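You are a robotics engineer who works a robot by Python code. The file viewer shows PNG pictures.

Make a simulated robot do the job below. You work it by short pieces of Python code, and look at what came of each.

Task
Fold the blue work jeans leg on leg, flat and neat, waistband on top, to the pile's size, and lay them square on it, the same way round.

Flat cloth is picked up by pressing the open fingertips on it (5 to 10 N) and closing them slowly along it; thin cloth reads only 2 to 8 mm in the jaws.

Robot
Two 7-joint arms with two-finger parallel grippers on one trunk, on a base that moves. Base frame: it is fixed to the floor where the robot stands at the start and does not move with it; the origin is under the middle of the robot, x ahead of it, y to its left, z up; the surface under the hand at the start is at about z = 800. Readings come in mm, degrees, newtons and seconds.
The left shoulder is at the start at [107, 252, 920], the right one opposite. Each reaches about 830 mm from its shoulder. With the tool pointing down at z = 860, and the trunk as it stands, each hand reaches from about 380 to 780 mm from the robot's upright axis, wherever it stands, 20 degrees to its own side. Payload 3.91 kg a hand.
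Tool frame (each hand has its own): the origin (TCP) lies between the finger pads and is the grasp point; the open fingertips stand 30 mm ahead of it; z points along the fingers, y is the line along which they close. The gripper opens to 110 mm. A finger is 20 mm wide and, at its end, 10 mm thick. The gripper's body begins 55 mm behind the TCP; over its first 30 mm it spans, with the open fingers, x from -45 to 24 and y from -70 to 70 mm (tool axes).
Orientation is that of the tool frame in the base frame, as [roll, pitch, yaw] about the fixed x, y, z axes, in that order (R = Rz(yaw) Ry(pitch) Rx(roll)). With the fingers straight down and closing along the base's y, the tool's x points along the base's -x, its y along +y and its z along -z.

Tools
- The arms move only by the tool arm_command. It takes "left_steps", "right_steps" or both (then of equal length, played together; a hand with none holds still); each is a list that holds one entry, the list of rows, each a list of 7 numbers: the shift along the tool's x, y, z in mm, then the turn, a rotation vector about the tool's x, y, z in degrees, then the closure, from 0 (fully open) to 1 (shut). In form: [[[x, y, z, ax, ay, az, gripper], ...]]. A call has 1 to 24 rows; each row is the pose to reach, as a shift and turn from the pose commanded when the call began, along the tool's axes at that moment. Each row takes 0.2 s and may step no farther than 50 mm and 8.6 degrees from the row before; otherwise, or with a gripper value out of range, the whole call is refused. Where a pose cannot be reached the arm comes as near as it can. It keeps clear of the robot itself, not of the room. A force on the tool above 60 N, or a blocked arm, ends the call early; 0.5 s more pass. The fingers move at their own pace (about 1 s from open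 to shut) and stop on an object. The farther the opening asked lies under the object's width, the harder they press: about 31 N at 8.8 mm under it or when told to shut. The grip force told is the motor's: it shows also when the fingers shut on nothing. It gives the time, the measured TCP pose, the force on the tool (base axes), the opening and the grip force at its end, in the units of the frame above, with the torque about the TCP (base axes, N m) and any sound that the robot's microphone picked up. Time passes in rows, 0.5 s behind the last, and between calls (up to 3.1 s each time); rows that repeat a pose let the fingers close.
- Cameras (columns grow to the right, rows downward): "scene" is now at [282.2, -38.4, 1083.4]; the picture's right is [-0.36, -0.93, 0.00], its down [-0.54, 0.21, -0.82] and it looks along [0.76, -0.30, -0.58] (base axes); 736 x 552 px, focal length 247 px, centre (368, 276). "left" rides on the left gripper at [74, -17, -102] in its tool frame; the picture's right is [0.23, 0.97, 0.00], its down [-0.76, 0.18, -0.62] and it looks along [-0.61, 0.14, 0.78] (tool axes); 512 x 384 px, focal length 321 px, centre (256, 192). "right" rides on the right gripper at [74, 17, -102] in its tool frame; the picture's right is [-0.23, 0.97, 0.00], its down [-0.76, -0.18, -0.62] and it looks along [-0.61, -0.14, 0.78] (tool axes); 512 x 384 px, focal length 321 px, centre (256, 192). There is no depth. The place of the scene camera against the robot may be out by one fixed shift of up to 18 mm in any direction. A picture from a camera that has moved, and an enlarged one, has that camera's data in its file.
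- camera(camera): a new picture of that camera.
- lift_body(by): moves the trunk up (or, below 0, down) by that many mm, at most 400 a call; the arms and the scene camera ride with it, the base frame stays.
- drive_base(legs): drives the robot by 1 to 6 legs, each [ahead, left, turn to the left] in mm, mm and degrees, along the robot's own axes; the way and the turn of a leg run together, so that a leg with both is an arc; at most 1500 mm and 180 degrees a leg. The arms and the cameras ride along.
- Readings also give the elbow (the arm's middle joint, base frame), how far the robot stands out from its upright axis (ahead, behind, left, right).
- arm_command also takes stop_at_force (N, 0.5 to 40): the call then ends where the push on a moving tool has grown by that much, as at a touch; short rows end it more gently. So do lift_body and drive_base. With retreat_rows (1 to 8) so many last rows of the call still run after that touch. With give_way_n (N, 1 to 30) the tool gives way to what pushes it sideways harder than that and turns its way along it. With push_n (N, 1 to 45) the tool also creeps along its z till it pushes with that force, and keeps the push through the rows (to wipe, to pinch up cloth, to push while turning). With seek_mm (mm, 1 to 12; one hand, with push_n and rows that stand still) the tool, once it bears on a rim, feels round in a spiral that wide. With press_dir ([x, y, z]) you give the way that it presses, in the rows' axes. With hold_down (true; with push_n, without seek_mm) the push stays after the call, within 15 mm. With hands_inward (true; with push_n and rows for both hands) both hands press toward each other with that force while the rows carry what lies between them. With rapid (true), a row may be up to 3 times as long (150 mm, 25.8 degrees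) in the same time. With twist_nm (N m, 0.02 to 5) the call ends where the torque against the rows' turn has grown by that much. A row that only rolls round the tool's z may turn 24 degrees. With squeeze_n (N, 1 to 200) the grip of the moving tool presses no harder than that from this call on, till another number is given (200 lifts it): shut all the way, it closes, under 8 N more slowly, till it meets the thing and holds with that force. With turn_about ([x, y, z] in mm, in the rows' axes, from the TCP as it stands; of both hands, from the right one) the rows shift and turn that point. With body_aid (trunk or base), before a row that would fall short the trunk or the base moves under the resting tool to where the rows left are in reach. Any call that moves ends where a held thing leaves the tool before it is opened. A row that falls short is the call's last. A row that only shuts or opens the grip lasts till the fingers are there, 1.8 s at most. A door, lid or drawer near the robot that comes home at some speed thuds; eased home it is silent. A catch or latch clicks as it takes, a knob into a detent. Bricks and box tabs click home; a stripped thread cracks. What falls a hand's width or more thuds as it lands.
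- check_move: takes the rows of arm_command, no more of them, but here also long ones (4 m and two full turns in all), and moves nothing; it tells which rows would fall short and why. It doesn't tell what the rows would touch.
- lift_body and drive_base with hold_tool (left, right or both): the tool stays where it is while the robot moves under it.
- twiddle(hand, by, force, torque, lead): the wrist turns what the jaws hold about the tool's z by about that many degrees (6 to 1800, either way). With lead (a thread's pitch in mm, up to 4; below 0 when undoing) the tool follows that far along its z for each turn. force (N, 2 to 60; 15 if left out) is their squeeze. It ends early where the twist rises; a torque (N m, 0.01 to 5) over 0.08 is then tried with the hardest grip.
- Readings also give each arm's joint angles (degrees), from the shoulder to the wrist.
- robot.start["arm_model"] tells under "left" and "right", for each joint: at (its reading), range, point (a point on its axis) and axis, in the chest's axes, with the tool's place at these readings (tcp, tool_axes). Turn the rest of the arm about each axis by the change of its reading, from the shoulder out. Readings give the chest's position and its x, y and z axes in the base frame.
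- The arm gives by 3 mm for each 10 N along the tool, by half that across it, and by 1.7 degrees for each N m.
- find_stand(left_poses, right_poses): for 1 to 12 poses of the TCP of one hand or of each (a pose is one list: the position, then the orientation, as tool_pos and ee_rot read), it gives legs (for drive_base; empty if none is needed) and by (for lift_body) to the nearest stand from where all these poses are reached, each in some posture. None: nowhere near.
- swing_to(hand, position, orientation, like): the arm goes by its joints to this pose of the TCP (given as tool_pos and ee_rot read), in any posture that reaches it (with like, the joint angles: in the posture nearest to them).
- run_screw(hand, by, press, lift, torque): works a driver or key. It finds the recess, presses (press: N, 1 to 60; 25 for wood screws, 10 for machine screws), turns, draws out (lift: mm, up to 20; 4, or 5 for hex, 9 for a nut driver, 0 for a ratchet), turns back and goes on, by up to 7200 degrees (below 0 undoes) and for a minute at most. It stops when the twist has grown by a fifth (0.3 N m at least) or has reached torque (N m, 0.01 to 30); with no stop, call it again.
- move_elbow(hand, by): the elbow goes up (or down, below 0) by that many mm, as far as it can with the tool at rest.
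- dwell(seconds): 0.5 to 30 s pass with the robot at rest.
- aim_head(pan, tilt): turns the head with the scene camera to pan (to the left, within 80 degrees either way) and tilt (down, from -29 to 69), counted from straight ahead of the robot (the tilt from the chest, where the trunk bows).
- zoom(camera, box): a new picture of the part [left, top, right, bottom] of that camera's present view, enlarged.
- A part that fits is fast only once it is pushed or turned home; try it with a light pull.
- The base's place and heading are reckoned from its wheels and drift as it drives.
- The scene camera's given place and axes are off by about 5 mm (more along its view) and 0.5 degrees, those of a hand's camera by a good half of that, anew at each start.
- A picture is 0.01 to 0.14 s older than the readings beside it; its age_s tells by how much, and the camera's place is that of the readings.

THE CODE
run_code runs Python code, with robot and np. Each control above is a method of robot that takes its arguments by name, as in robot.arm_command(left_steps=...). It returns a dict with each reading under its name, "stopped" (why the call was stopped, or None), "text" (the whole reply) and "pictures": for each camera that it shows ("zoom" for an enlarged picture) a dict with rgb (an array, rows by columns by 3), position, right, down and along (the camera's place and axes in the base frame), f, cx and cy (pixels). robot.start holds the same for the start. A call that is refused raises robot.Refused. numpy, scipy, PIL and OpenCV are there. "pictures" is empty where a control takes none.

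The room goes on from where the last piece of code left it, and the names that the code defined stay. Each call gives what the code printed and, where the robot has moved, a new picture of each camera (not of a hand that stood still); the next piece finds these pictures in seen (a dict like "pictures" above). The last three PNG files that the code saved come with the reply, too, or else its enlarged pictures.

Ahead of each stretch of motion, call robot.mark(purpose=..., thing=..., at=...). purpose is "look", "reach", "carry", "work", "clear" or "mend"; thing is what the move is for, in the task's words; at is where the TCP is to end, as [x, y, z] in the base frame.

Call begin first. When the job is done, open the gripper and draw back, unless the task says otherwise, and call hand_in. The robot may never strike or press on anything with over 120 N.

Request:
begin()

```text
The code runs in /workdir/runs/start0.
time: 0.0
left_tool_pos: [500.9, 112.4, 1038.1]
left_ee_rot: [-179.6, 0.4, 179.8]
left_ft_force: [0.0, 0.0, 0.0]
left_wrist_torque: [0.0, 0.0, 0.0]
left_finger_gap: 110.0
left_grasp_force: 0.0
left_joint angles: [164.9, 24.2, -85.0, 83.4, 120.9, -110.7, 66.4]
left_elbow: [365.0, 361.1, 1102.1]
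right_tool_pos: [395.7, -316.8, 1039.6]
right_ee_rot: [179.8, -0.1, -179.6]
right_ft_force: [0.0, 0.0, 0.0]
right_wrist_torque: [0.0, 0.0, 0.0]
right_finger_gap: 110.0
right_grasp_force: 0.1
right_joint angles: [34.5, 131.2, 39.1, 107.1, 139.4, -100.6, 38.7]
right_elbow: [152.9, -490.0, 1150.0]
trunk travel left (down, up): [-181.0, 333.0]
robot x, y, heading: [-1.5, 1.4, -0.1]
stands out: [550.0, 320.0, 430.0, 570.0]
chest position: [91.2, -0.2, 932.9]
chest axes: [[0.7649, 0.0, -0.6441], [0.0, 1.0, 0.0], [0.6441, 0.0, 0.7649]]
head pan, tilt: [-21.3, 35.1]
at 0 s; pictures: scene, right, left
```

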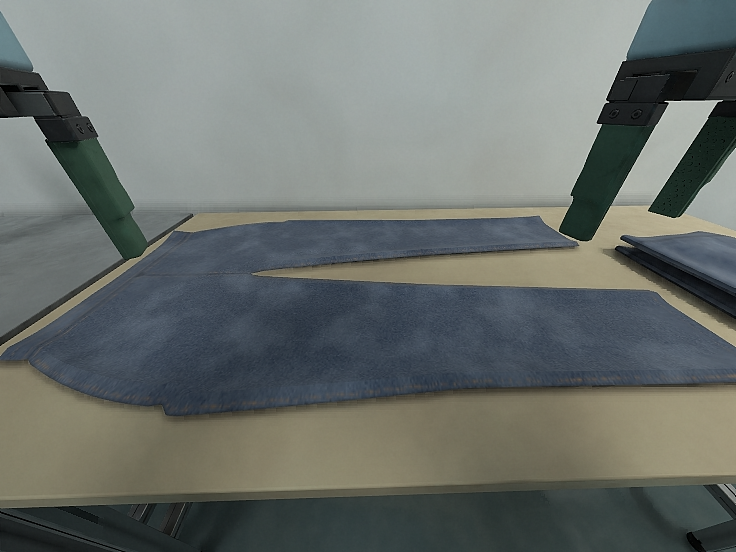

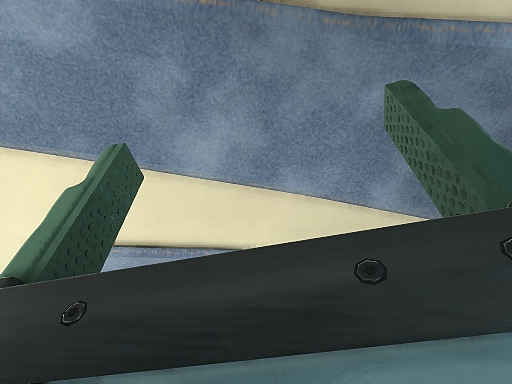

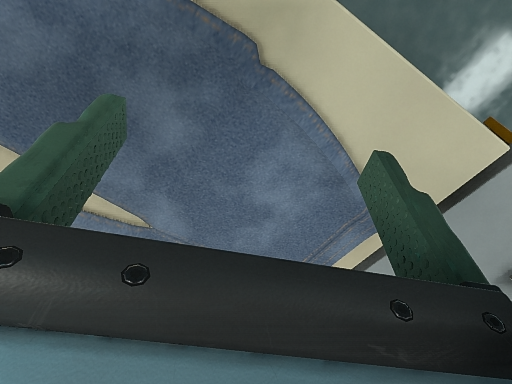

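```python
import numpy as np, cv2, json
from PIL import Image
s=robot.start
print(s.keys())
for k,v in s['pictures'].items():
    print(k,{a:(b if a!='rgb' else b.shape) for a,b in v.items()})
print(s['arm_model'])
print([m for m in dir(robot) if not m.startswith('_')])
def ray(p,u,v):
    return np.array(p['along'])+np.array(p['right'])*(u-p['cx'])/p['f']+np.array(p['down'])*(v-p['cy'])/p['f']
def bp(p,u,v,z=800):
    d=ray(p,u,v);o=np.array(p['position'],float);return o+d*(z-o[2])/d[2]
def proj(p,P):
    d=np.array(P,float)-np.array(p['position'])
    w=d@np.array(p['along'])
    return np.stack([p['cx']+p['f']*(d@np.array(p['right']))/w,p['cy']+p['f']*(d@np.array(p['down']))/w],-1),w
def top(p,x0=250,x1=1250,y0=-1150,y1=450,z=800,sc=0.8,grid=True):
    H=int((x1-x0)*sc);W=int((y1-y0)*sc)
    X=x1-np.arange(H)/sc;Y=y1-np.arange(W)/sc
    P=np.stack(np.broadcast_arrays(X[:,None],Y[None,:],z),-1)
    uv,w=proj(p,P)
    uv[w<=0]=-10
    im=cv2.remap(np.ascontiguousarray(p['rgb']),uv[...,0].astype('f4'),uv[...,1].astype('f4'),cv2.INTER_CUBIC)
    if grid: im=gridit(im,x0,x1,y0,y1,sc)
    return im
def gridit(im,x0,x1,y0,y1,sc,step=100):
    ov=im.copy()
    for x in range(int(np.ceil(x0/step))*step,int(x1),step):
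        r=int(round((x1-x)*sc));cv2.line(ov,(0,r),(im.shape[1],r),(255,255,0),1)
    for y in range(int(np.ceil(y0/step))*step,int(y1),step):
        c=int(round((y1-y)*sc));cv2.line(ov,(c,0),(c,im.shape[0]),(255,255,0),1)
    im=cv2.addWeighted(im,0.75,ov,0.25,0)
    for x in range(int(np.ceil(x0/step))*step,int(x1),step):
        r=int(round((x1-x)*sc));cv2.putText(im,str(x),(2,r-2),0,0.4,(255,60,60),1)
    for y in range(int(np.ceil(y0/step))*step,int(y1),step):
        c=int(round((y1-y)*sc));cv2.putText(im,str(y),(c+2,12),0,0.4,(255,60,60),1)
    return im
def save(im,n): Image.fromarray(im).save(n)
save(top(s['pictures']['scene']),'t0.png')
```

```text
dict_keys(['stopped', 'text', 'time', 'left_tool_pos', 'left_ee_rot', 'left_ft_force', 'left_wrist_torque', 'left_finger_gap', 'left_grasp_force', 'left_joint angles', 'left_elbow', 'right_tool_pos', 'right_ee_rot', 'right_ft_force', 'right_wrist_torque', 'right_finger_gap', 'right_grasp_force', 'right_joint angles', 'right_elbow', 'trunk travel left (down, up)', 'robot x, y, heading', 'stands out', 'chest position', 'chest axes', 'head pan, tilt', 'pictures', 'arm_model'])
scene {'position': array([ 282.2,  -38.4, 1083.4]), 'right': array([-0.3631, -0.9317,  0.    ]), 'down': array([-0.5362,  0.209 , -0.8178]), 'along': array([ 0.762 , -0.297 , -0.5755]), 'f': 246.6, 'cx': 368.0, 'cy': 276.0, 'age_s': 0.047, 'rgb': (552, 736, 3)}
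right {'position': array([ 322.8, -300.7, 1142.7]), 'right': array([0.2204, 0.9754, 0.0041]), 'down': array([ 0.7638, -0.1751,  0.6213]), 'along': array([ 0.6068, -0.1337, -0.7836]), 'f': 320.6, 'cx': 256.0, 'cy': 192.0, 'age_s': 0.035, 'rgb': (384, 512, 3)}
left {'position': array([ 427.1,   95.7, 1139.9]), 'right': array([-0.2239,  0.9746, -0.0075]), 'down': array([0.7578, 0.179 , 0.6274]), 'along': array([ 0.6127,  0.1347, -0.7787]), 'f': 320.6, 'cx': 256.0, 'cy': 192.0, 'age_s': 0.022, 'rgb': (384, 512, 3)}
{'left': {'at': [164.89, 24.18, -85.02, 83.42, 120.9, -110.72, 66.36], 'range': [[-66.0, 170.0], [-23.0, 147.0], [-147.0, 147.0], [2.0, 144.0], [-164.0, 164.0], [-115.0, 115.0], [-172.0, 172.0]], 'point': [[20.0, 182.0, 0.0], [20.0, 252.0, 0.0], [43.7, 292.9, 87.9], [99.8, 361.1, 305.6], [111.7, 292.3, 381.0], [122.1, 113.5, 488.6], [157.9, 113.1, 446.7]], 'axis': [[0.0, -1.0, 0.0], [-0.9654, 0.0, 0.2607], [-0.2379, -0.4096, -0.8807], [0.971, -0.0792, -0.2254], [-0.0497, 0.8559, -0.5148], [-0.6992, -0.3979, -0.594], [-0.6495, 0.0063, 0.7603]], 'slides': [False, False, False, False, False, False, False], 'tcp': [245.5, 112.3, 344.1], 'tool_axes': [[-0.7603, 0.0033, -0.6495], [0.0066, 1.0, -0.0026], [0.6495, -0.0063, -0.7603]]}, 'right': {'at': [34.5, 131.22, 39.14, 107.14, 139.41, -100.61, 38.71], 'range': [[-66.0, 170.0], [-23.0, 147.0], [-147.0, 147.0], [2.0, 144.0], [-164.0, 164.0], [-115.0, 115.0], [-172.0, 172.0]], 'point': [[20.0, -182.0, 0.0], [20.0, -252.0, 0.0], [-17.3, -327.1, 54.2], [-93.1, -489.8, 205.7], [-54.9, -446.9, 290.9], [42.0, -317.5, 423.2], [77.4, -317.3, 381.1]], 'axis': [[0.0, -1.0, 0.0], [-0.8242, 0.0, -0.5664], [-0.3732, -0.7522, 0.5431], [-0.8506, 0.5111, 0.1233], [0.4639, 0.6192, 0.6336], [0.485, -0.776, 0.4033], [0.6433, 0.0042, -0.7656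]], 'slides': [False, False, False, False, False, False, False], 'tcp': [164.2, -316.7, 277.7], 'tool_axes': [[-0.7656, -0.0069, -0.6433], [-0.008, 1.0, -0.0013], [0.6433, 0.0042, -0.7656]]}}
['Refused', 'start']
at 0 s; pictures: t0.png
```

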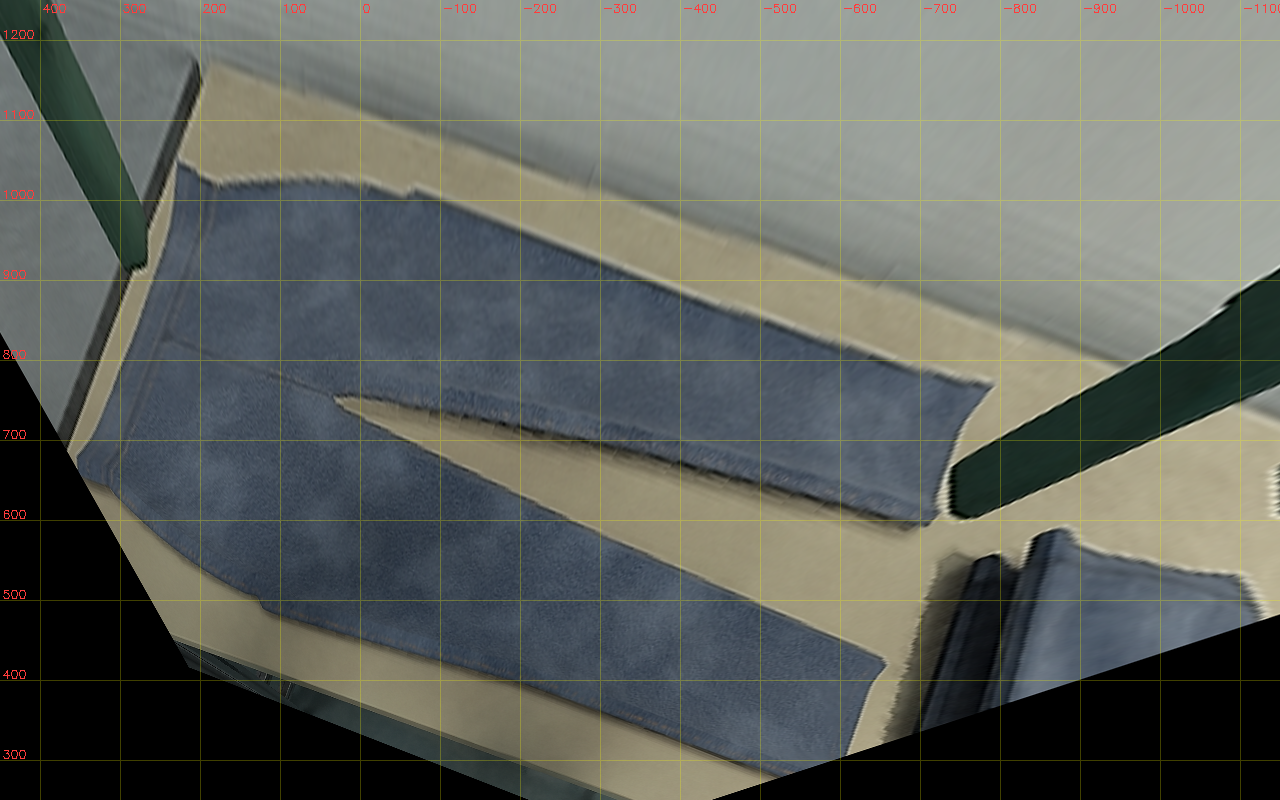

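```python
P0=s['pictures']['scene']
robot.mark(purpose="look",thing="pile",at=[395.7,-316.8,1039.6])
r=robot.aim_head(pan=-62,tilt=33)
print(r['text'])
p=robot.camera(camera='scene')['pictures']['scene']
P1=p
save(top(p,x0=-100,x1=1000,y0=-1400,y1=100),'t1.png')
```

```text
time: 1.5
left_tool_pos: [500.9, 112.4, 1038.1]
left_ee_rot: [-179.6, 0.4, 179.8]
left_ft_force: [-0.1, 0.0, 0.0]
left_wrist_torque: [0.0, -0.01, 0.0]
left_finger_gap: 110.0
left_grasp_force: 0.1
left_joint angles: [164.9, 24.2, -85.0, 83.4, 120.9, -110.7, 66.4]
left_elbow: [365.0, 361.1, 1102.1]
right_tool_pos: [395.7, -316.8, 1039.6]
right_ee_rot: [179.8, -0.1, -179.6]
right_ft_force: [0.1, -0.1, 0.0]
right_wrist_torque: [0.01, 0.01, 0.0]
right_finger_gap: 110.0
right_grasp_force: 0.1
right_joint angles: [34.5, 131.2, 39.1, 107.1, 139.4, -100.6, 38.7]
right_elbow: [152.9, -490.0, 1150.0]
trunk travel left (down, up): [-181.0, 333.0]
robot x, y, heading: [-1.5, 1.4, -0.1]
stands out: [550.0, 320.0, 430.0, 570.0]
chest position: [91.2, -0.2, 932.9]
chest axes: [[0.7649, 0.0, -0.6441], [0.0, 1.0, 0.0], [0.6441, 0.0, 0.7649]]
head pan, tilt: [-62.0, 33.0]
at 1 s; pictures: scene, t1.png
```

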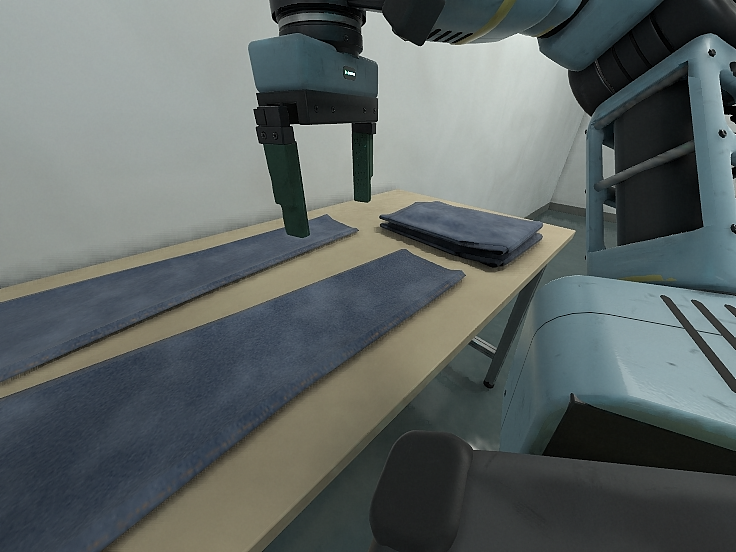

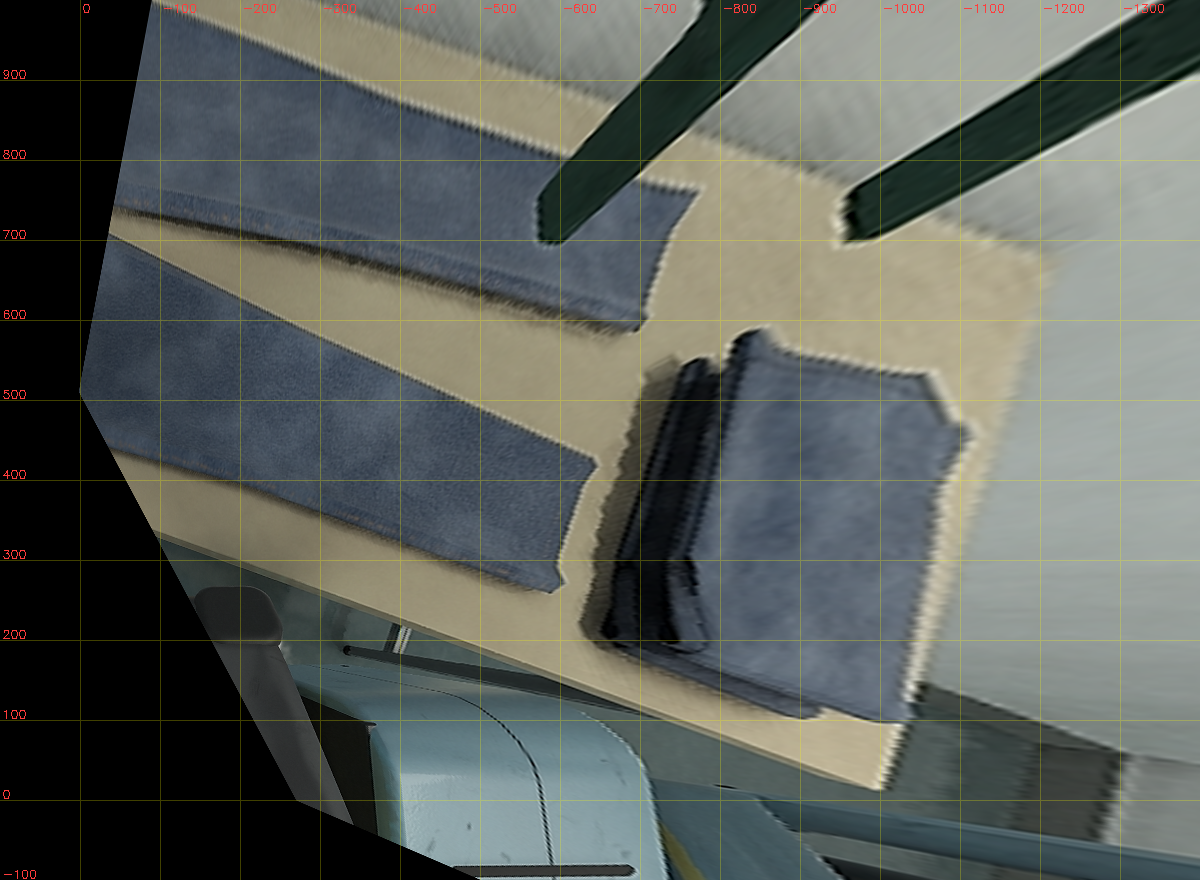

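```python
z=robot.zoom(camera='scene',box=[365,160,565,310])['pictures']['zoom']
Z1=z
print({a:(b if a!='rgb' else b.shape) for a,b in z.items()})
z2=robot.zoom(camera='scene',box=[440,195,560,285])['pictures']['zoom']
z3=robot.zoom(camera='scene',box=[370,185,490,275])['pictures']['zoom']
```

```text
{'position': array([ 234.1,  -94.6, 1087.4]), 'right': array([-0.8827, -0.47  ,  0.    ]), 'down': array([-0.256 ,  0.4807, -0.8387]), 'along': array([ 0.3942, -0.7403, -0.5446]), 'f': 907.7, 'cx': 11.0, 'cy': 426.9, 'age_s': 0.02, 'rgb': (552, 736, 3)}
at 1 s; pictures: 005_zoom.png, 006_zoom.png, 007_zoom.png
```

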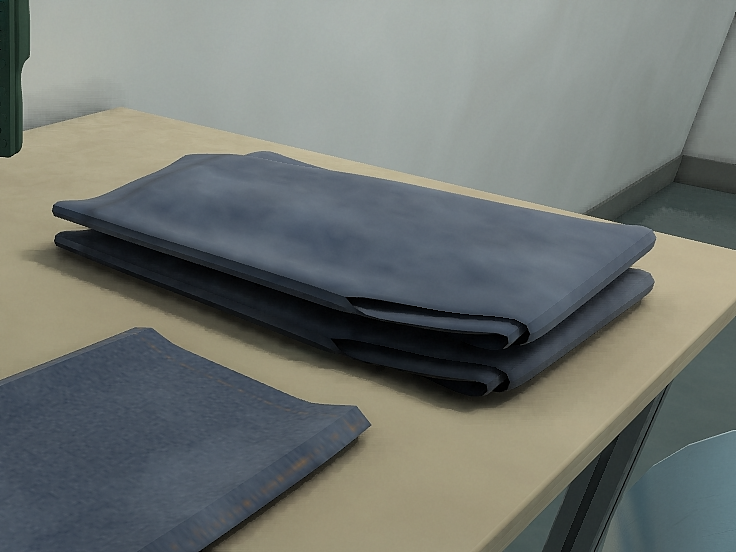

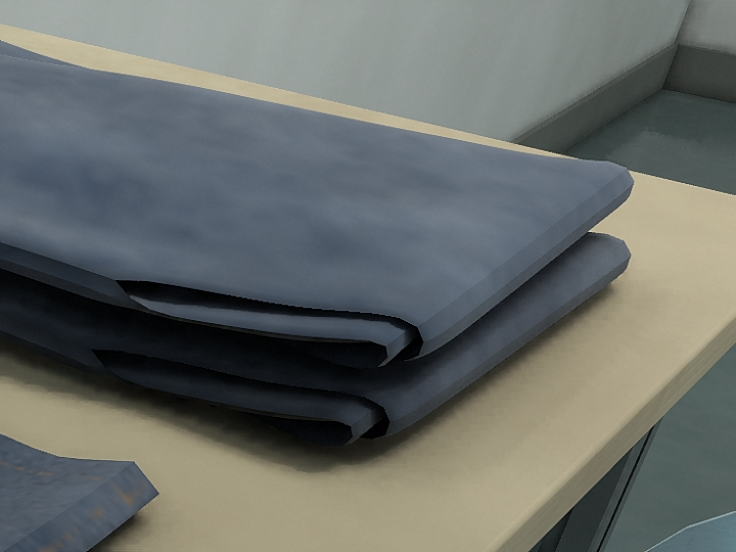

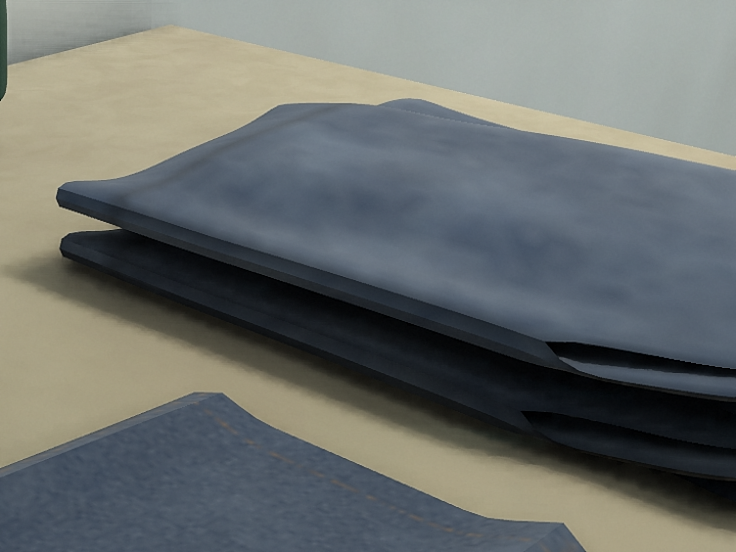

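```python
robot.mark(purpose="look",thing="table edge",at=[395.7,-316.8,1039.6])
r=robot.aim_head(pan=-10,tilt=62)
P2=robot.camera(camera='scene')['pictures']['scene']
print({a:(b if a!='rgb' else b.shape) for a,b in P2.items()})
save(top(P2,x0=50,x1=1250,y0=-900,y1=600,sc=0.75),'t2.png')
```

```text
{'position': array([ 261.5,  -31.2, 1049.4]), 'right': array([-0.3721, -0.9282,  0.    ]), 'down': array([-0.765 ,  0.3067, -0.5663]), 'along': array([ 0.5256, -0.2107, -0.8242]), 'f': 246.6, 'cx': 368.0, 'cy': 276.0, 'age_s': 0.027, 'rgb': (552, 736, 3)}
at 3 s; pictures: scene, t2.png
```

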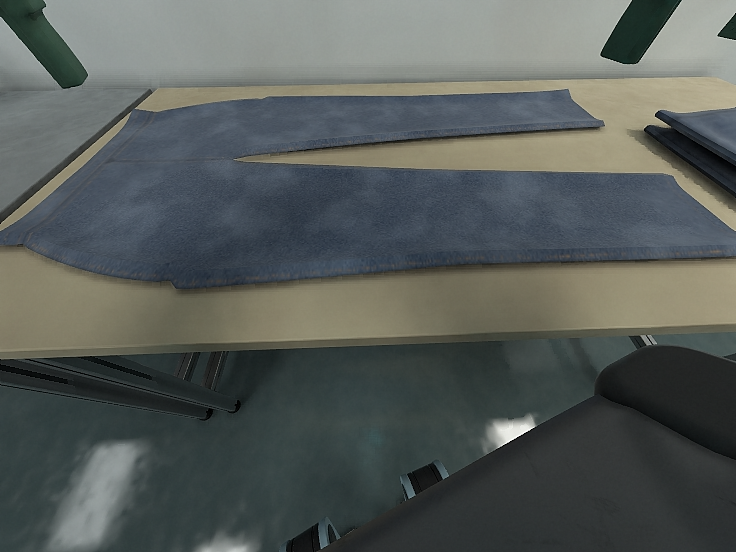

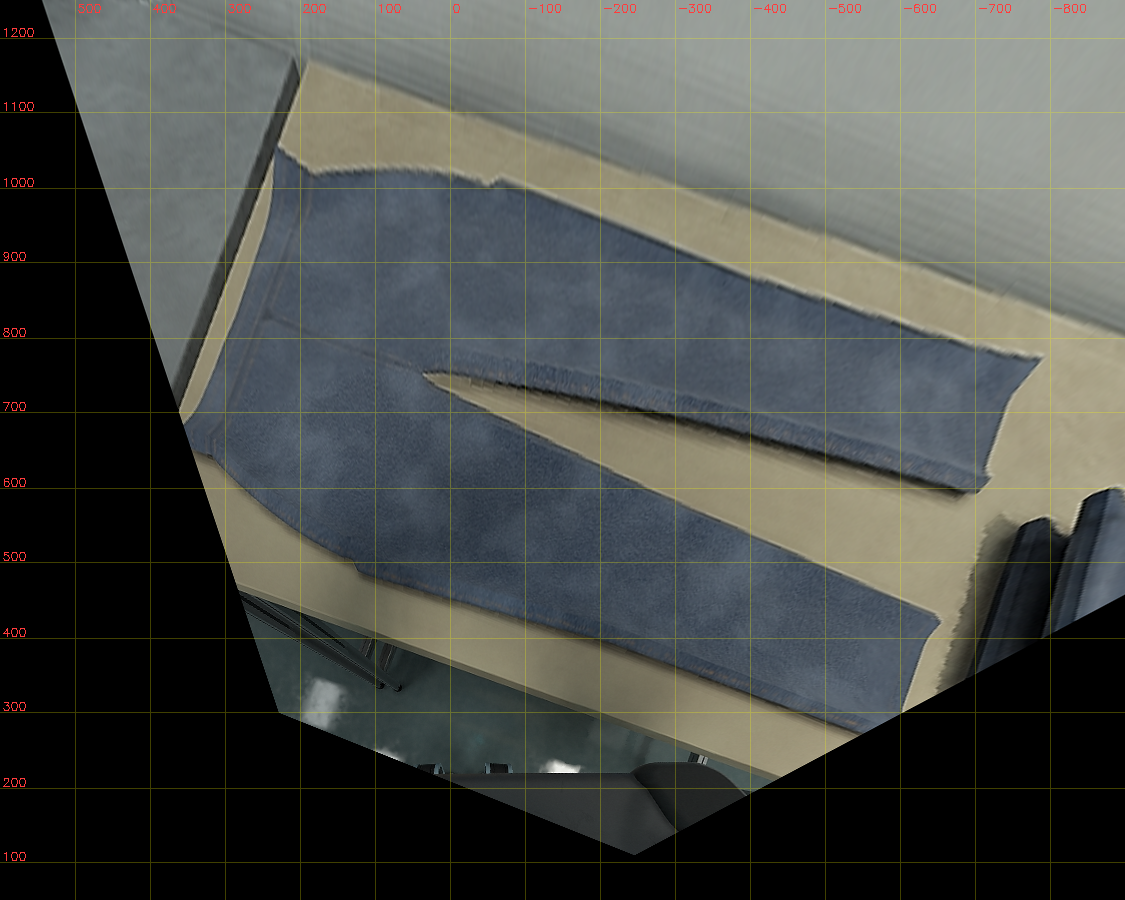

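```python
print(r['text'])
print({a:(b if a!='rgb' else b.shape) for a,b in seen['scene'].items()})
z=robot.zoom(camera='scene',box=[250,420,490,552])
z=robot.zoom(camera='scene',box=[0,80,300,305])
z=robot.zoom(camera='scene',box=[500,70,736,280])
```

```text
time: 2.9
left_tool_pos: [500.9, 112.4, 1038.1]
left_ee_rot: [-179.6, 0.4, 179.8]
left_ft_force: [0.1, 0.0, 0.0]
left_wrist_torque: [-0.01, 0.02, 0.0]
left_finger_gap: 110.0
left_grasp_force: 0.2
left_joint angles: [164.9, 24.2, -85.0, 83.4, 120.9, -110.7, 66.4]
left_elbow: [365.0, 361.1, 1102.1]
right_tool_pos: [395.7, -316.8, 1039.6]
right_ee_rot: [179.8, -0.1, -179.6]
right_ft_force: [0.0, 0.0, 0.0]
right_wrist_torque: [0.0, 0.0, 0.01]
right_finger_gap: 110.0
right_grasp_force: 0.1
right_joint angles: [34.5, 131.2, 39.1, 107.1, 139.4, -100.6, 38.7]
right_elbow: [152.9, -490.0, 1150.0]
trunk travel left (down, up): [-181.0, 333.0]
robot x, y, heading: [-1.5, 1.4, -0.1]
stands out: [550.0, 320.0, 430.0, 570.0]
chest position: [91.2, -0.2, 932.9]
chest axes: [[0.7649, 0.0, -0.6441], [0.0, 1.0, 0.0], [0.6441, 0.0, 0.7649]]
head pan, tilt: [-21.8, 55.5]
cut short: leg 1
{'position': array([ 261.5,  -31.2, 1049.4]), 'right': array([-0.3721, -0.9282,  0.    ]), 'down': array([-0.765 ,  0.3067, -0.5663]), 'along': array([ 0.5256, -0.2107, -0.8242]), 'f': 246.6, 'cx': 368.0, 'cy': 276.0, 'age_s': 0.027, 'rgb': (552, 736, 3)}
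at 3 s; pictures: 011_zoom.png, 012_zoom.png, 013_zoom.png
```

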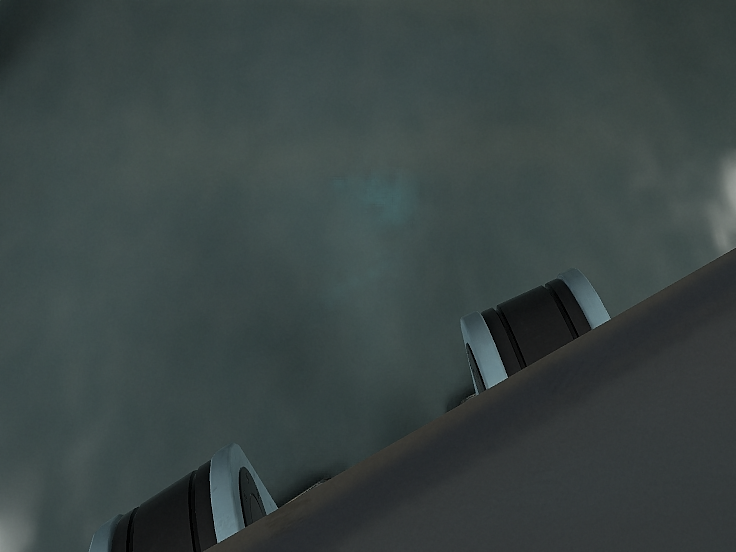

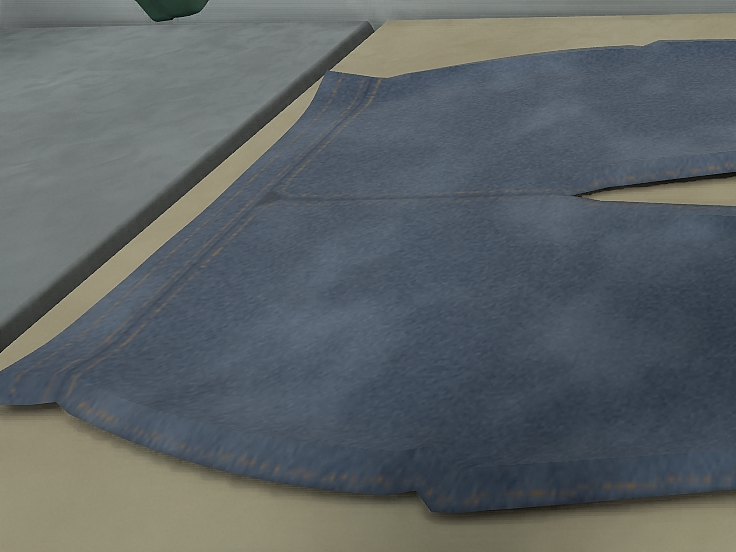

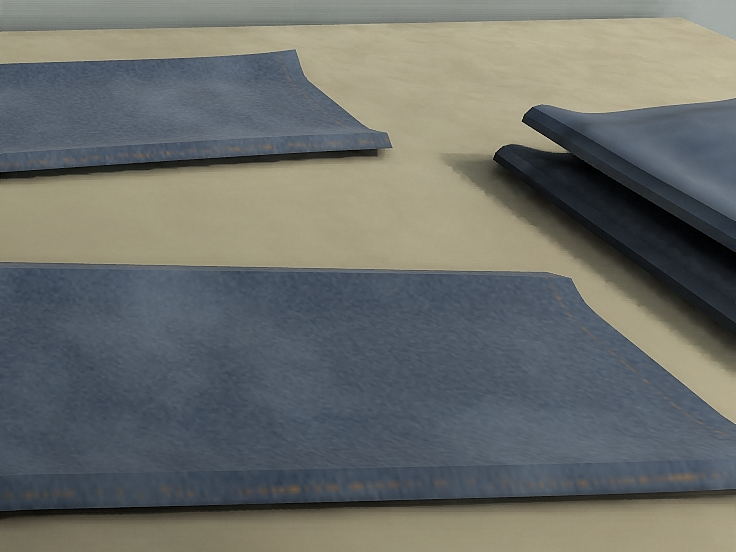

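```python
PL=s['pictures']['left'];PR=s['pictures']['right']
def tri(obs):
    A=np.zeros((3,3));b=np.zeros(3)
    for p,u,v in obs:
        d=ray(p,u,v);d/=np.linalg.norm(d);M=np.eye(3)-np.outer(d,d);A+=M;b+=M@np.array(p['position'])
    X=np.linalg.solve(A,b)
    return X.round(1),[np.round(proj(p,X)[0]-[u,v],1) for p,u,v in obs]
print('crotch',tri([(PL,151,228),(P0,253,273),(P2,234,159)]))
print('notch',tri([(PL,260,66),(P0,163,405),(P2,172,280)]))
print('corner',bp(PL,511,147),bp(PL,337,0),bp(PL,350,268))
for p,pts in [(P0,[(0,499),(368,488),(735,477)]),(P2,[(0,352),(368,339),(735,326)]),(P1,[(250,551),(420,386),(575,231)])]:
    print([bp(p,*q).round(0) for q in pts])
save(top(PL,x0=350,x1=950,y0=-250,y1=550,sc=1.2),'a.png')
save(top(PR,x0=250,x1=850,y0=-750,y1=50,sc=1.2),'b.png')
```

```text
crotch (array([786.7,  30.1, 789.5]), [array([11.1, -8.9]), array([ 0.8, -4.3]), array([ 3.7, -4.8])])
notch (array([524.2, 133. , 783.6]), [array([12.2, -8.3]), array([ 5.5, -7.1]), array([ 4.7, -4.1])])
corner [554.94194607 440.28443086 800.        ] [457.17147017 176.16359916 800.        ] [817.82220091 344.58056424 800.        ]
[array([459., 238., 800.]), array([349., -64., 800.]), array([ 233., -384.,  800.])]
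[array([473., 286., 800.]), array([346., -65., 800.]), array([ 213., -438.,  800.])]
[array([337., -91., 800.]), array([ 263., -290.,  800.]), array([  14., -992.,  800.])]
at 3 s; pictures: a.png, b.png
```

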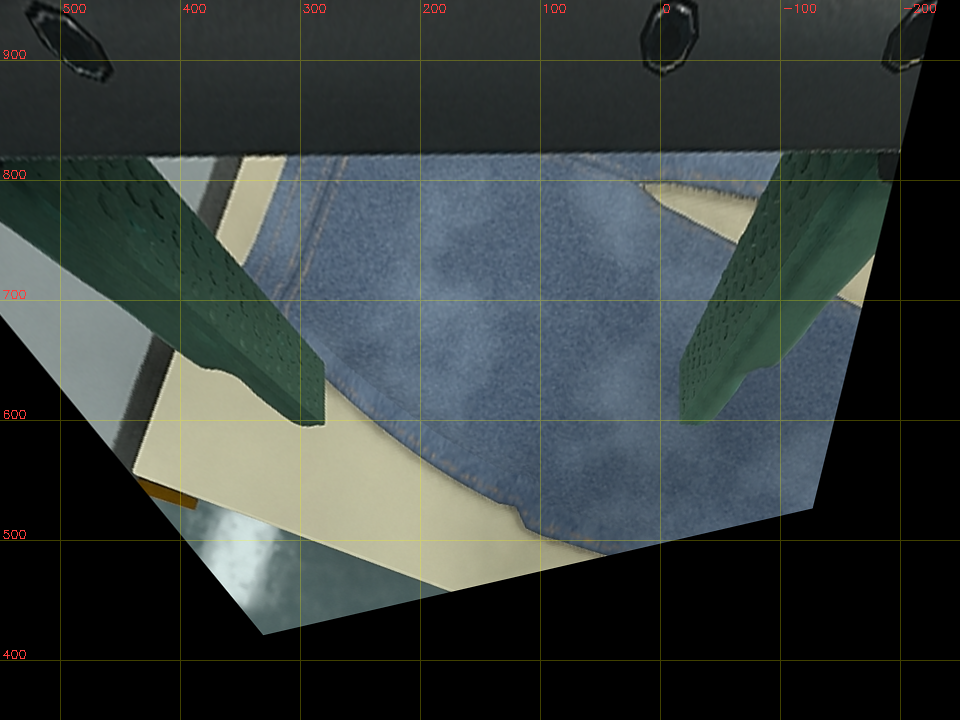

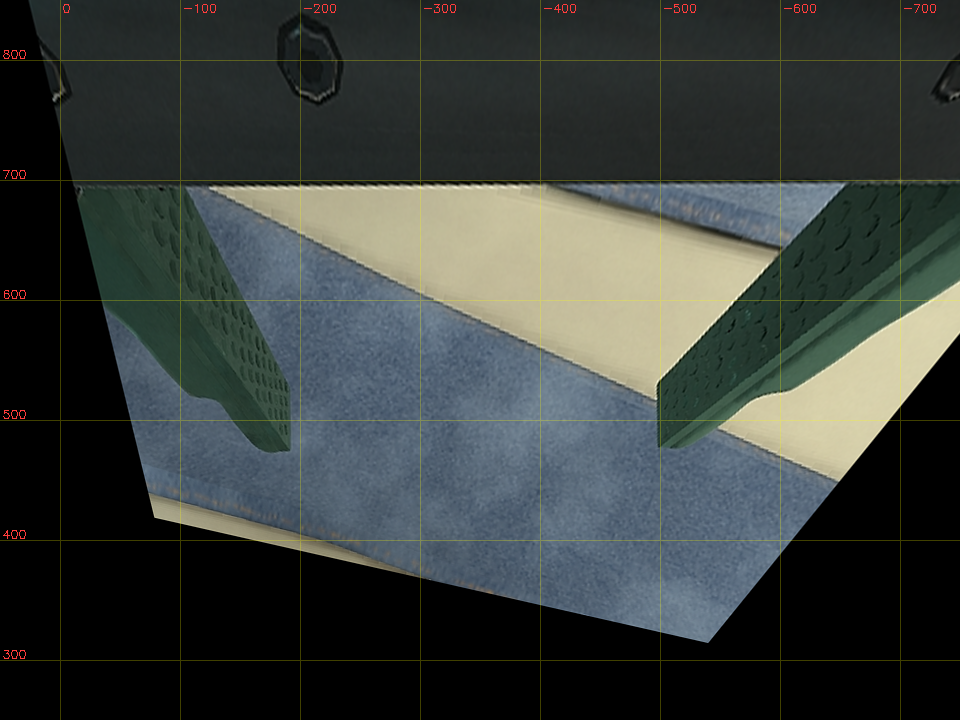

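```python
from scipy.spatial.transform import Rotation as Rot
def Rm(rpy): return Rot.from_euler('xyz',rpy,degrees=True).as_matrix()
def crop(p,u,v,w=40,k=6,marks=[]):
    im=p['rgb'];x0=int(u-w);y0=int(v-w)
    M=np.array([[k,0,-x0*k+(k-1)/2],[0,k,-y0*k+(k-1)/2]],float)
    o=cv2.warpAffine(np.ascontiguousarray(im),M,(2*w*k,2*w*k),flags=cv2.INTER_CUBIC)
    o=np.clip((o/255.)**0.7*255,0,255).astype('u1')
    for t in range(int(np.ceil(x0/10))*10,x0+2*w,10):
        cv2.line(o,((t-x0)*k,0),((t-x0)*k,8),(255,255,0),1);cv2.putText(o,str(t),((t-x0)*k-10,20),0,0.35,(255,255,0),1)
    for t in range(int(np.ceil(y0/10))*10,y0+2*w,10):
        cv2.line(o,(0,(t-y0)*k),(8,(t-y0)*k),(255,255,0),1);cv2.putText(o,str(t),(10,(t-y0)*k+4),0,0.35,(255,255,0),1)
    for m in marks: cv2.circle(o,(int((m[0]-x0)*k),int((m[1]-y0)*k)),2,(255,0,0),-1)
    return o
def tipc(pos,rot,sg):
    R=Rm(rot);return np.array([np.array(pos)+R@[x,sg*y,30] for x in(-10,10) for y in (55,65)])
Lr=tipc(s['left_tool_pos'],s['left_ee_rot'],-1);Rl=tipc(s['right_tool_pos'],s['right_ee_rot'],1);Rr=tipc(s['right_tool_pos'],s['right_ee_rot'],-1)
ims=[]
for p,T in [(P0,Lr),(P0,Rl),(P0,Rr),(P1,Rl),(P1,Rr),(P2,Lr),(P2,Rl),(PL,Lr)]:
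    uv,_=proj(p,T);c=uv.mean(0);print(uv.round(1).tolist())
    ims.append(crop(p,c[0],c[1],w=30,marks=uv))
save(np.vstack([np.hstack(ims[:4]),np.hstack(ims[4:])]),'a.png')
```

```text
[[143.4, 221.9], [158.8, 220.0], [134.0, 232.6], [150.9, 230.3]]
[[566.9, 212.1], [558.5, 213.8], [592.8, 221.0], [584.1, 222.9]]
[[645.5, 197.1], [651.6, 195.9], [672.9, 203.5], [679.0, 202.2]]
[[291.3, 213.7], [283.7, 216.8], [308.0, 217.0], [300.7, 220.4]]
[[351.1, 188.6], [355.1, 187.0], [364.9, 190.4], [368.6, 188.7]]
[[73.0, 38.8], [92.5, 36.9], [63.8, 48.6], [84.9, 46.4]]
[[620.3, 27.1], [609.1, 28.6], [651.2, 34.9], [639.6, 36.6]]
[[136.5, 136.3], [114.1, 131.9], [136.5, 95.5], [112.1, 90.3]]
at 3 s; pictures: a.png
```

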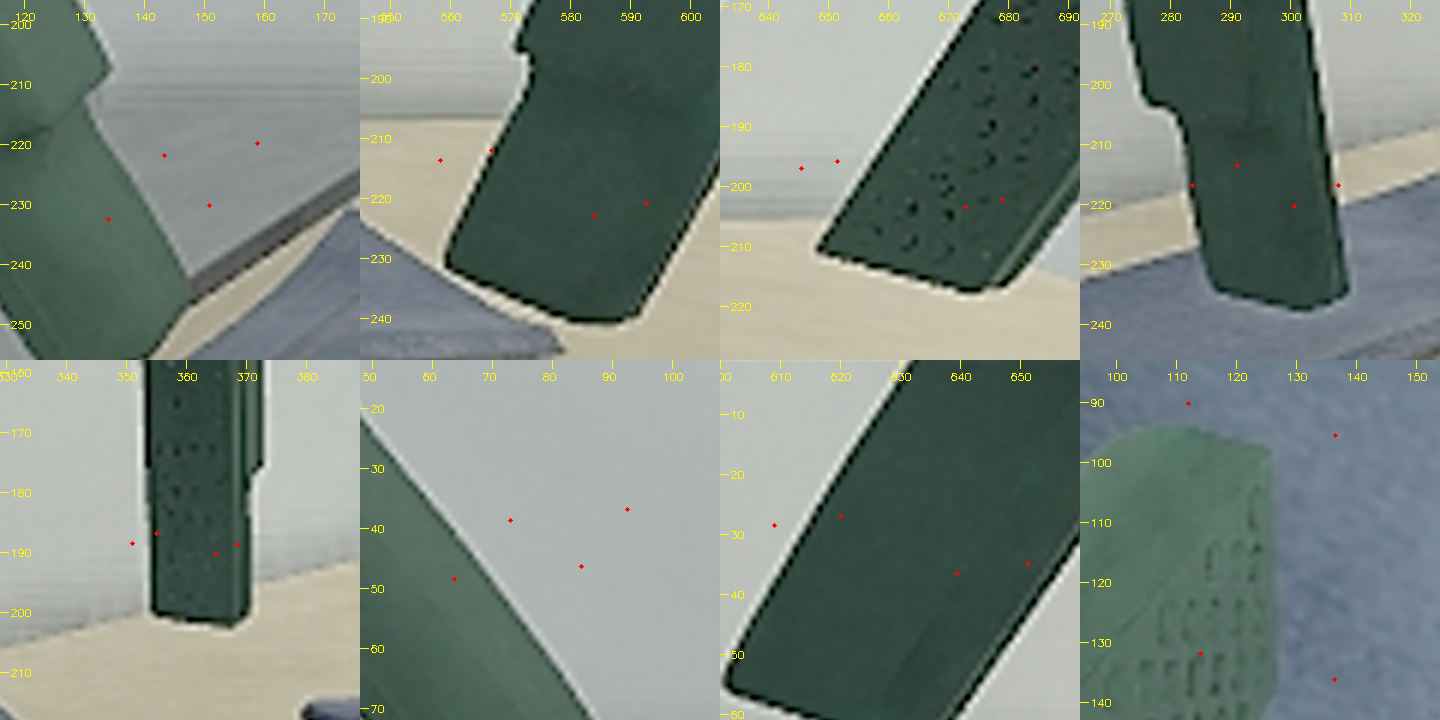

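```python
Ll=tipc(s['left_tool_pos'],s['left_ee_rot'],1)
ims=[]
for p,T in [(PL,Lr),(PL,Ll),(PR,Rr),(PR,Rl)]:
    uv,_=proj(p,T);c=uv.mean(0);print(uv.round(1).tolist())
    ims.append(crop(p,c[0],c[1],w=45,k=4,marks=uv))
ims2=[crop(P0,134,245,30),crop(P2,72,72,30),crop(P2,622,50,30),crop(P0,253,273,30)]
ims3=[crop(P0,163,405,30),crop(P2,172,280,30),crop(PL,260,66,30),crop(PL,151,228,30)]
save(np.vstack([np.hstack(ims),np.hstack(ims2),np.hstack(ims3)]),'a.png')
```

```text
[[136.5, 136.3], [114.1, 131.9], [136.5, 95.5], [112.1, 90.3]]
[[357.2, 179.7], [375.2, 183.3], [374.8, 146.6], [394.1, 150.7]]
[[155.8, 178.7], [137.9, 182.2], [138.3, 145.6], [119.0, 149.7]]
[[376.0, 135.1], [398.3, 130.7], [376.0, 94.4], [400.3, 89.1]]
at 3 s; pictures: a.png
```

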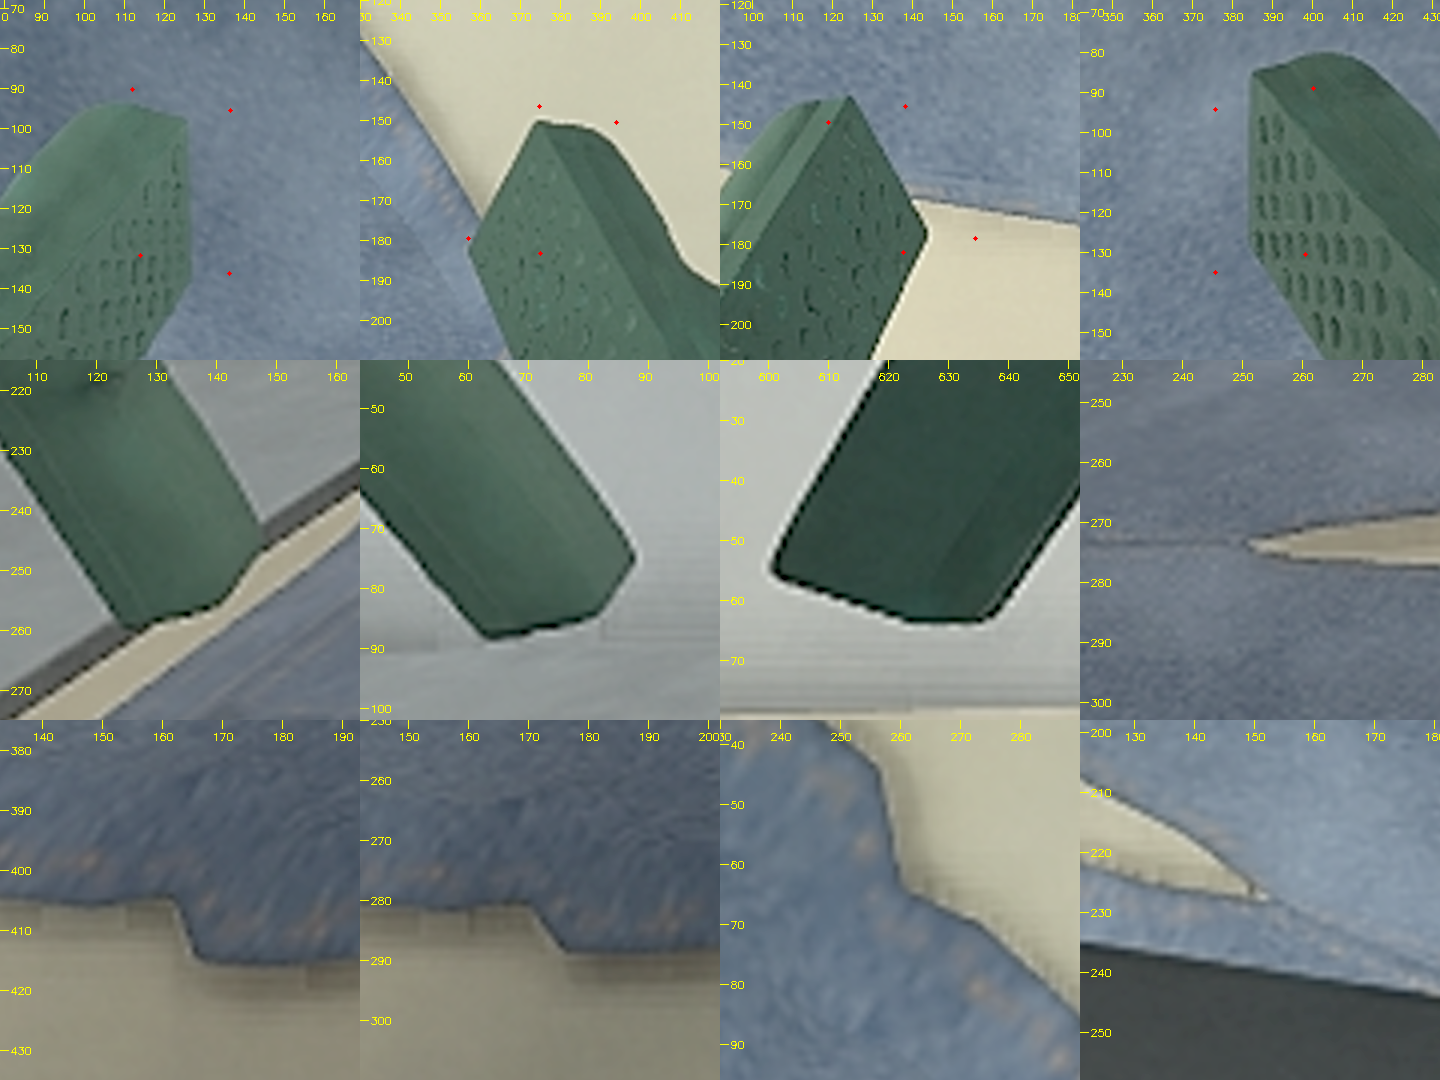

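```python
from scipy.optimize import least_squares
def corr(p,c):
    q=dict(p);B=np.array([p['right'],p['down'],p['along']],float).T
    B2=B@Rot.from_rotvec(np.radians(c[3:6])).as_matrix()
    q['right'],q['down'],q['along']=B2.T
    q['position']=np.array(p['position'])+c[:3]
    return q
def tp(h,x,y): return np.array(s[h+'_tool_pos'])+Rm(s[h+'_ee_rot'])@[x,y,30]
known=[(P0,tp('left',10,-57.5),(125,260)),(P0,tp('left',-10,-64),(148,246)),(P0,tp('right',-10,64),(559.5,231)),(P0,tp('right',10,57.5),(591,240)),
(P0,tp('right',-10,-57.5),(648,211)),(P0,tp('right',10,-57.5),(675,218)),(P1,tp('right',-10,64),(287,234)),(P1,tp('right',10,57.5),(310,235)),
(P1,tp('right',-10,-57.5),(354.5,201)),(P1,tp('right',10,-57.5),(368,203)),(P2,tp('left',10,-57.5),(63,89)),(P2,tp('left',-10,-64),(88,75)),(P2,tp('right',-10,64),(601,55.5)),(P2,tp('right',10,57.5),(637,63))]
feat=[[(PL,153,228),(P0,251,273.7),(P2,233,159)],[(PL,260.5,64),(P0,162,405),(P2,171,280.5)]]
def res(x):
    c=x[:6];o=[]
    for p,X,uv in known:
        q=corr(p,c);pu,w=proj(q,X);o+=list((pu-uv)*w/p['f']/3.)
    for i,f in enumerate(feat):
        X=x[6+3*i:9+3*i]
        for p,u,v in f:
            q=p if p is PL else corr(p,c);pu,w=proj(q,X);o+=list((pu-[u,v])*w/p['f']/(4. if p is PL else 2))
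        o.append((X[2]-805)/6)
    o+=list(c[:3]/15)+list(c[3:6]/0.5)
    return np.array(o)
sol=least_squares(res,np.r_[np.zeros(6),780,20,805,520,120,805]);print(sol.x.round(2),res(sol.x).round(1))
CS=sol.x[:6]
Q0,Q1,Q2=[corr(p,CS) for p in (P0,P1,P2)]
E=[]
for p,pts in [(Q0,[(0,499),(368,488),(735,477)]),(Q2,[(0,352),(368,339),(735,326)]),(Q1,[(250,551),(420,386),(575,231)])]:
    E+=[bp(p,*q) for q in pts]
E+=[bp(PL,511,147),bp(PL,337,0)]
E=np.array(E);a=np.polyfit(E[:,1],E[:,0],1);print(np.degrees(np.arctan(a[0])),a,(E[:,0]-np.polyval(a,E[:,1])).round(1))
```

```text
[ 1.1130e+01 -7.9300e+00  9.7200e+00  5.7000e-01  9.0000e-02  7.6000e-01
  7.8551e+02  2.5180e+01  8.0619e+02  5.2544e+02  1.2326e+02  8.0663e+02] [ 0.1 -0.2 -0.5 -0.4 -0.2  0.2  0.   0.2 -0.2 -0.1  0.2 -0.1  0.5  0.4
  0.2  0.4  0.3  0.1  0.6  0.1  0.  -0.5 -0.6 -0.5 -0.5  0.3 -0.2  0.4
  1.1 -0.8 -0.1 -0.5  0.5 -0.1  0.2  0.7 -0.1  0.5 -0.  -0.3  0.   0.3
  0.7 -0.5  0.6  1.1  0.2  1.5]
20.31513026519549 [3.70211469e-01 3.92496556e+02] [ 2.2  0.3 -1.6  1.  -0.9 -2.7  1.2 -0.8  2.4 -0.6 -0.5]
at 3 s; pictures: none, as the robot has not moved
```

```python
TH=-20.3
RT=Rm([0,0,TH])
def T2B(p): return RT@np.array(p,float)
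def B2T(p): return RT.T@np.array(p,float)
def topT(p,a0=300,a1=1250,b0=-1050,b1=700,z=806,sc=0.8,grid=True,step=100):
    H=int((a1-a0)*sc);W=int((b1-b0)*sc)
    X=a1-np.arange(H)/sc;Y=b1-np.arange(W)/sc
    P=np.stack(np.broadcast_arrays(X[:,None],Y[None,:],z),-1)@RT.T
    uv,w=proj(p,P);uv[w<=0]=-10
    im=cv2.remap(np.ascontiguousarray(p['rgb']),uv[...,0].astype('f4'),uv[...,1].astype('f4'),cv2.INTER_CUBIC)
    im=np.clip((im/255.)**0.8*255,0,255).astype('u1')
    return gridit(im,a0,a1,b0,b1,sc,step) if grid else im
def bt(p,u,v,z=806): return B2T(bp(p,u,v,z)).round(0)
save(topT(Q0),'a.png')
save(topT(Q1,z=870,a0=300,a1=900,b0=-1000,b1=-300,sc=1.5,step=50),'b.png')
ZQ1=corr(Z1,CS)
for z in (800,830,860,870,880):
    print(z,[bt(ZQ1,*q,z).tolist() for q in [(55,210),(187,156),(655,238),(528,340),(345,297),(265,153)]])
print('bottom',[bt(ZQ1,*q,815).tolist() for q in [(55,240),(655,282),(505,388)]])
print('table',[bt(ZQ1,*q,800).tolist() for q in [(120,108),(735,245)]],bt(Q1,575,231,800),bt(PL,511,147,800))
```

```text
800 [[878.0, -619.0, 800.0], [905.0, -857.0, 800.0], [455.0, -951.0, 800.0], [449.0, -668.0, 800.0], [576.0, -640.0, 800.0], [850.0, -931.0, 800.0]]
830 [[816.0, -558.0, 830.0], [840.0, -772.0, 830.0], [436.0, -857.0, 830.0], [430.0, -601.0, 830.0], [545.0, -577.0, 830.0], [791.0, -838.0, 830.0]]
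860 [[754.0, -496.0, 860.0], [776.0, -686.0, 860.0], [417.0, -762.0, 860.0], [412.0, -535.0, 860.0], [514.0, -513.0, 860.0], [732.0, -745.0, 860.0]]
870 [[734.0, -476.0, 870.0], [754.0, -658.0, 870.0], [410.0, -730.0, 870.0], [406.0, -513.0, 870.0], [503.0, -492.0, 870.0], [712.0, -714.0, 870.0]]
880 [[713.0, -455.0, 880.0], [733.0, -629.0, 880.0], [404.0, -698.0, 880.0], [400.0, -491.0, 880.0], [493.0, -471.0, 880.0], [693.0, -683.0, 880.0]]
bottom [[792.0, -535.0, 815.0], [414.0, -802.0, 815.0], [422.0, -559.0, 815.0]]
table [[1112.0, -973.0, 800.0], [402.0, -982.0, 800.0]] [ 370. -962.  800.] [368. 605. 800.]
at 3 s; pictures: a.png, b.png
```

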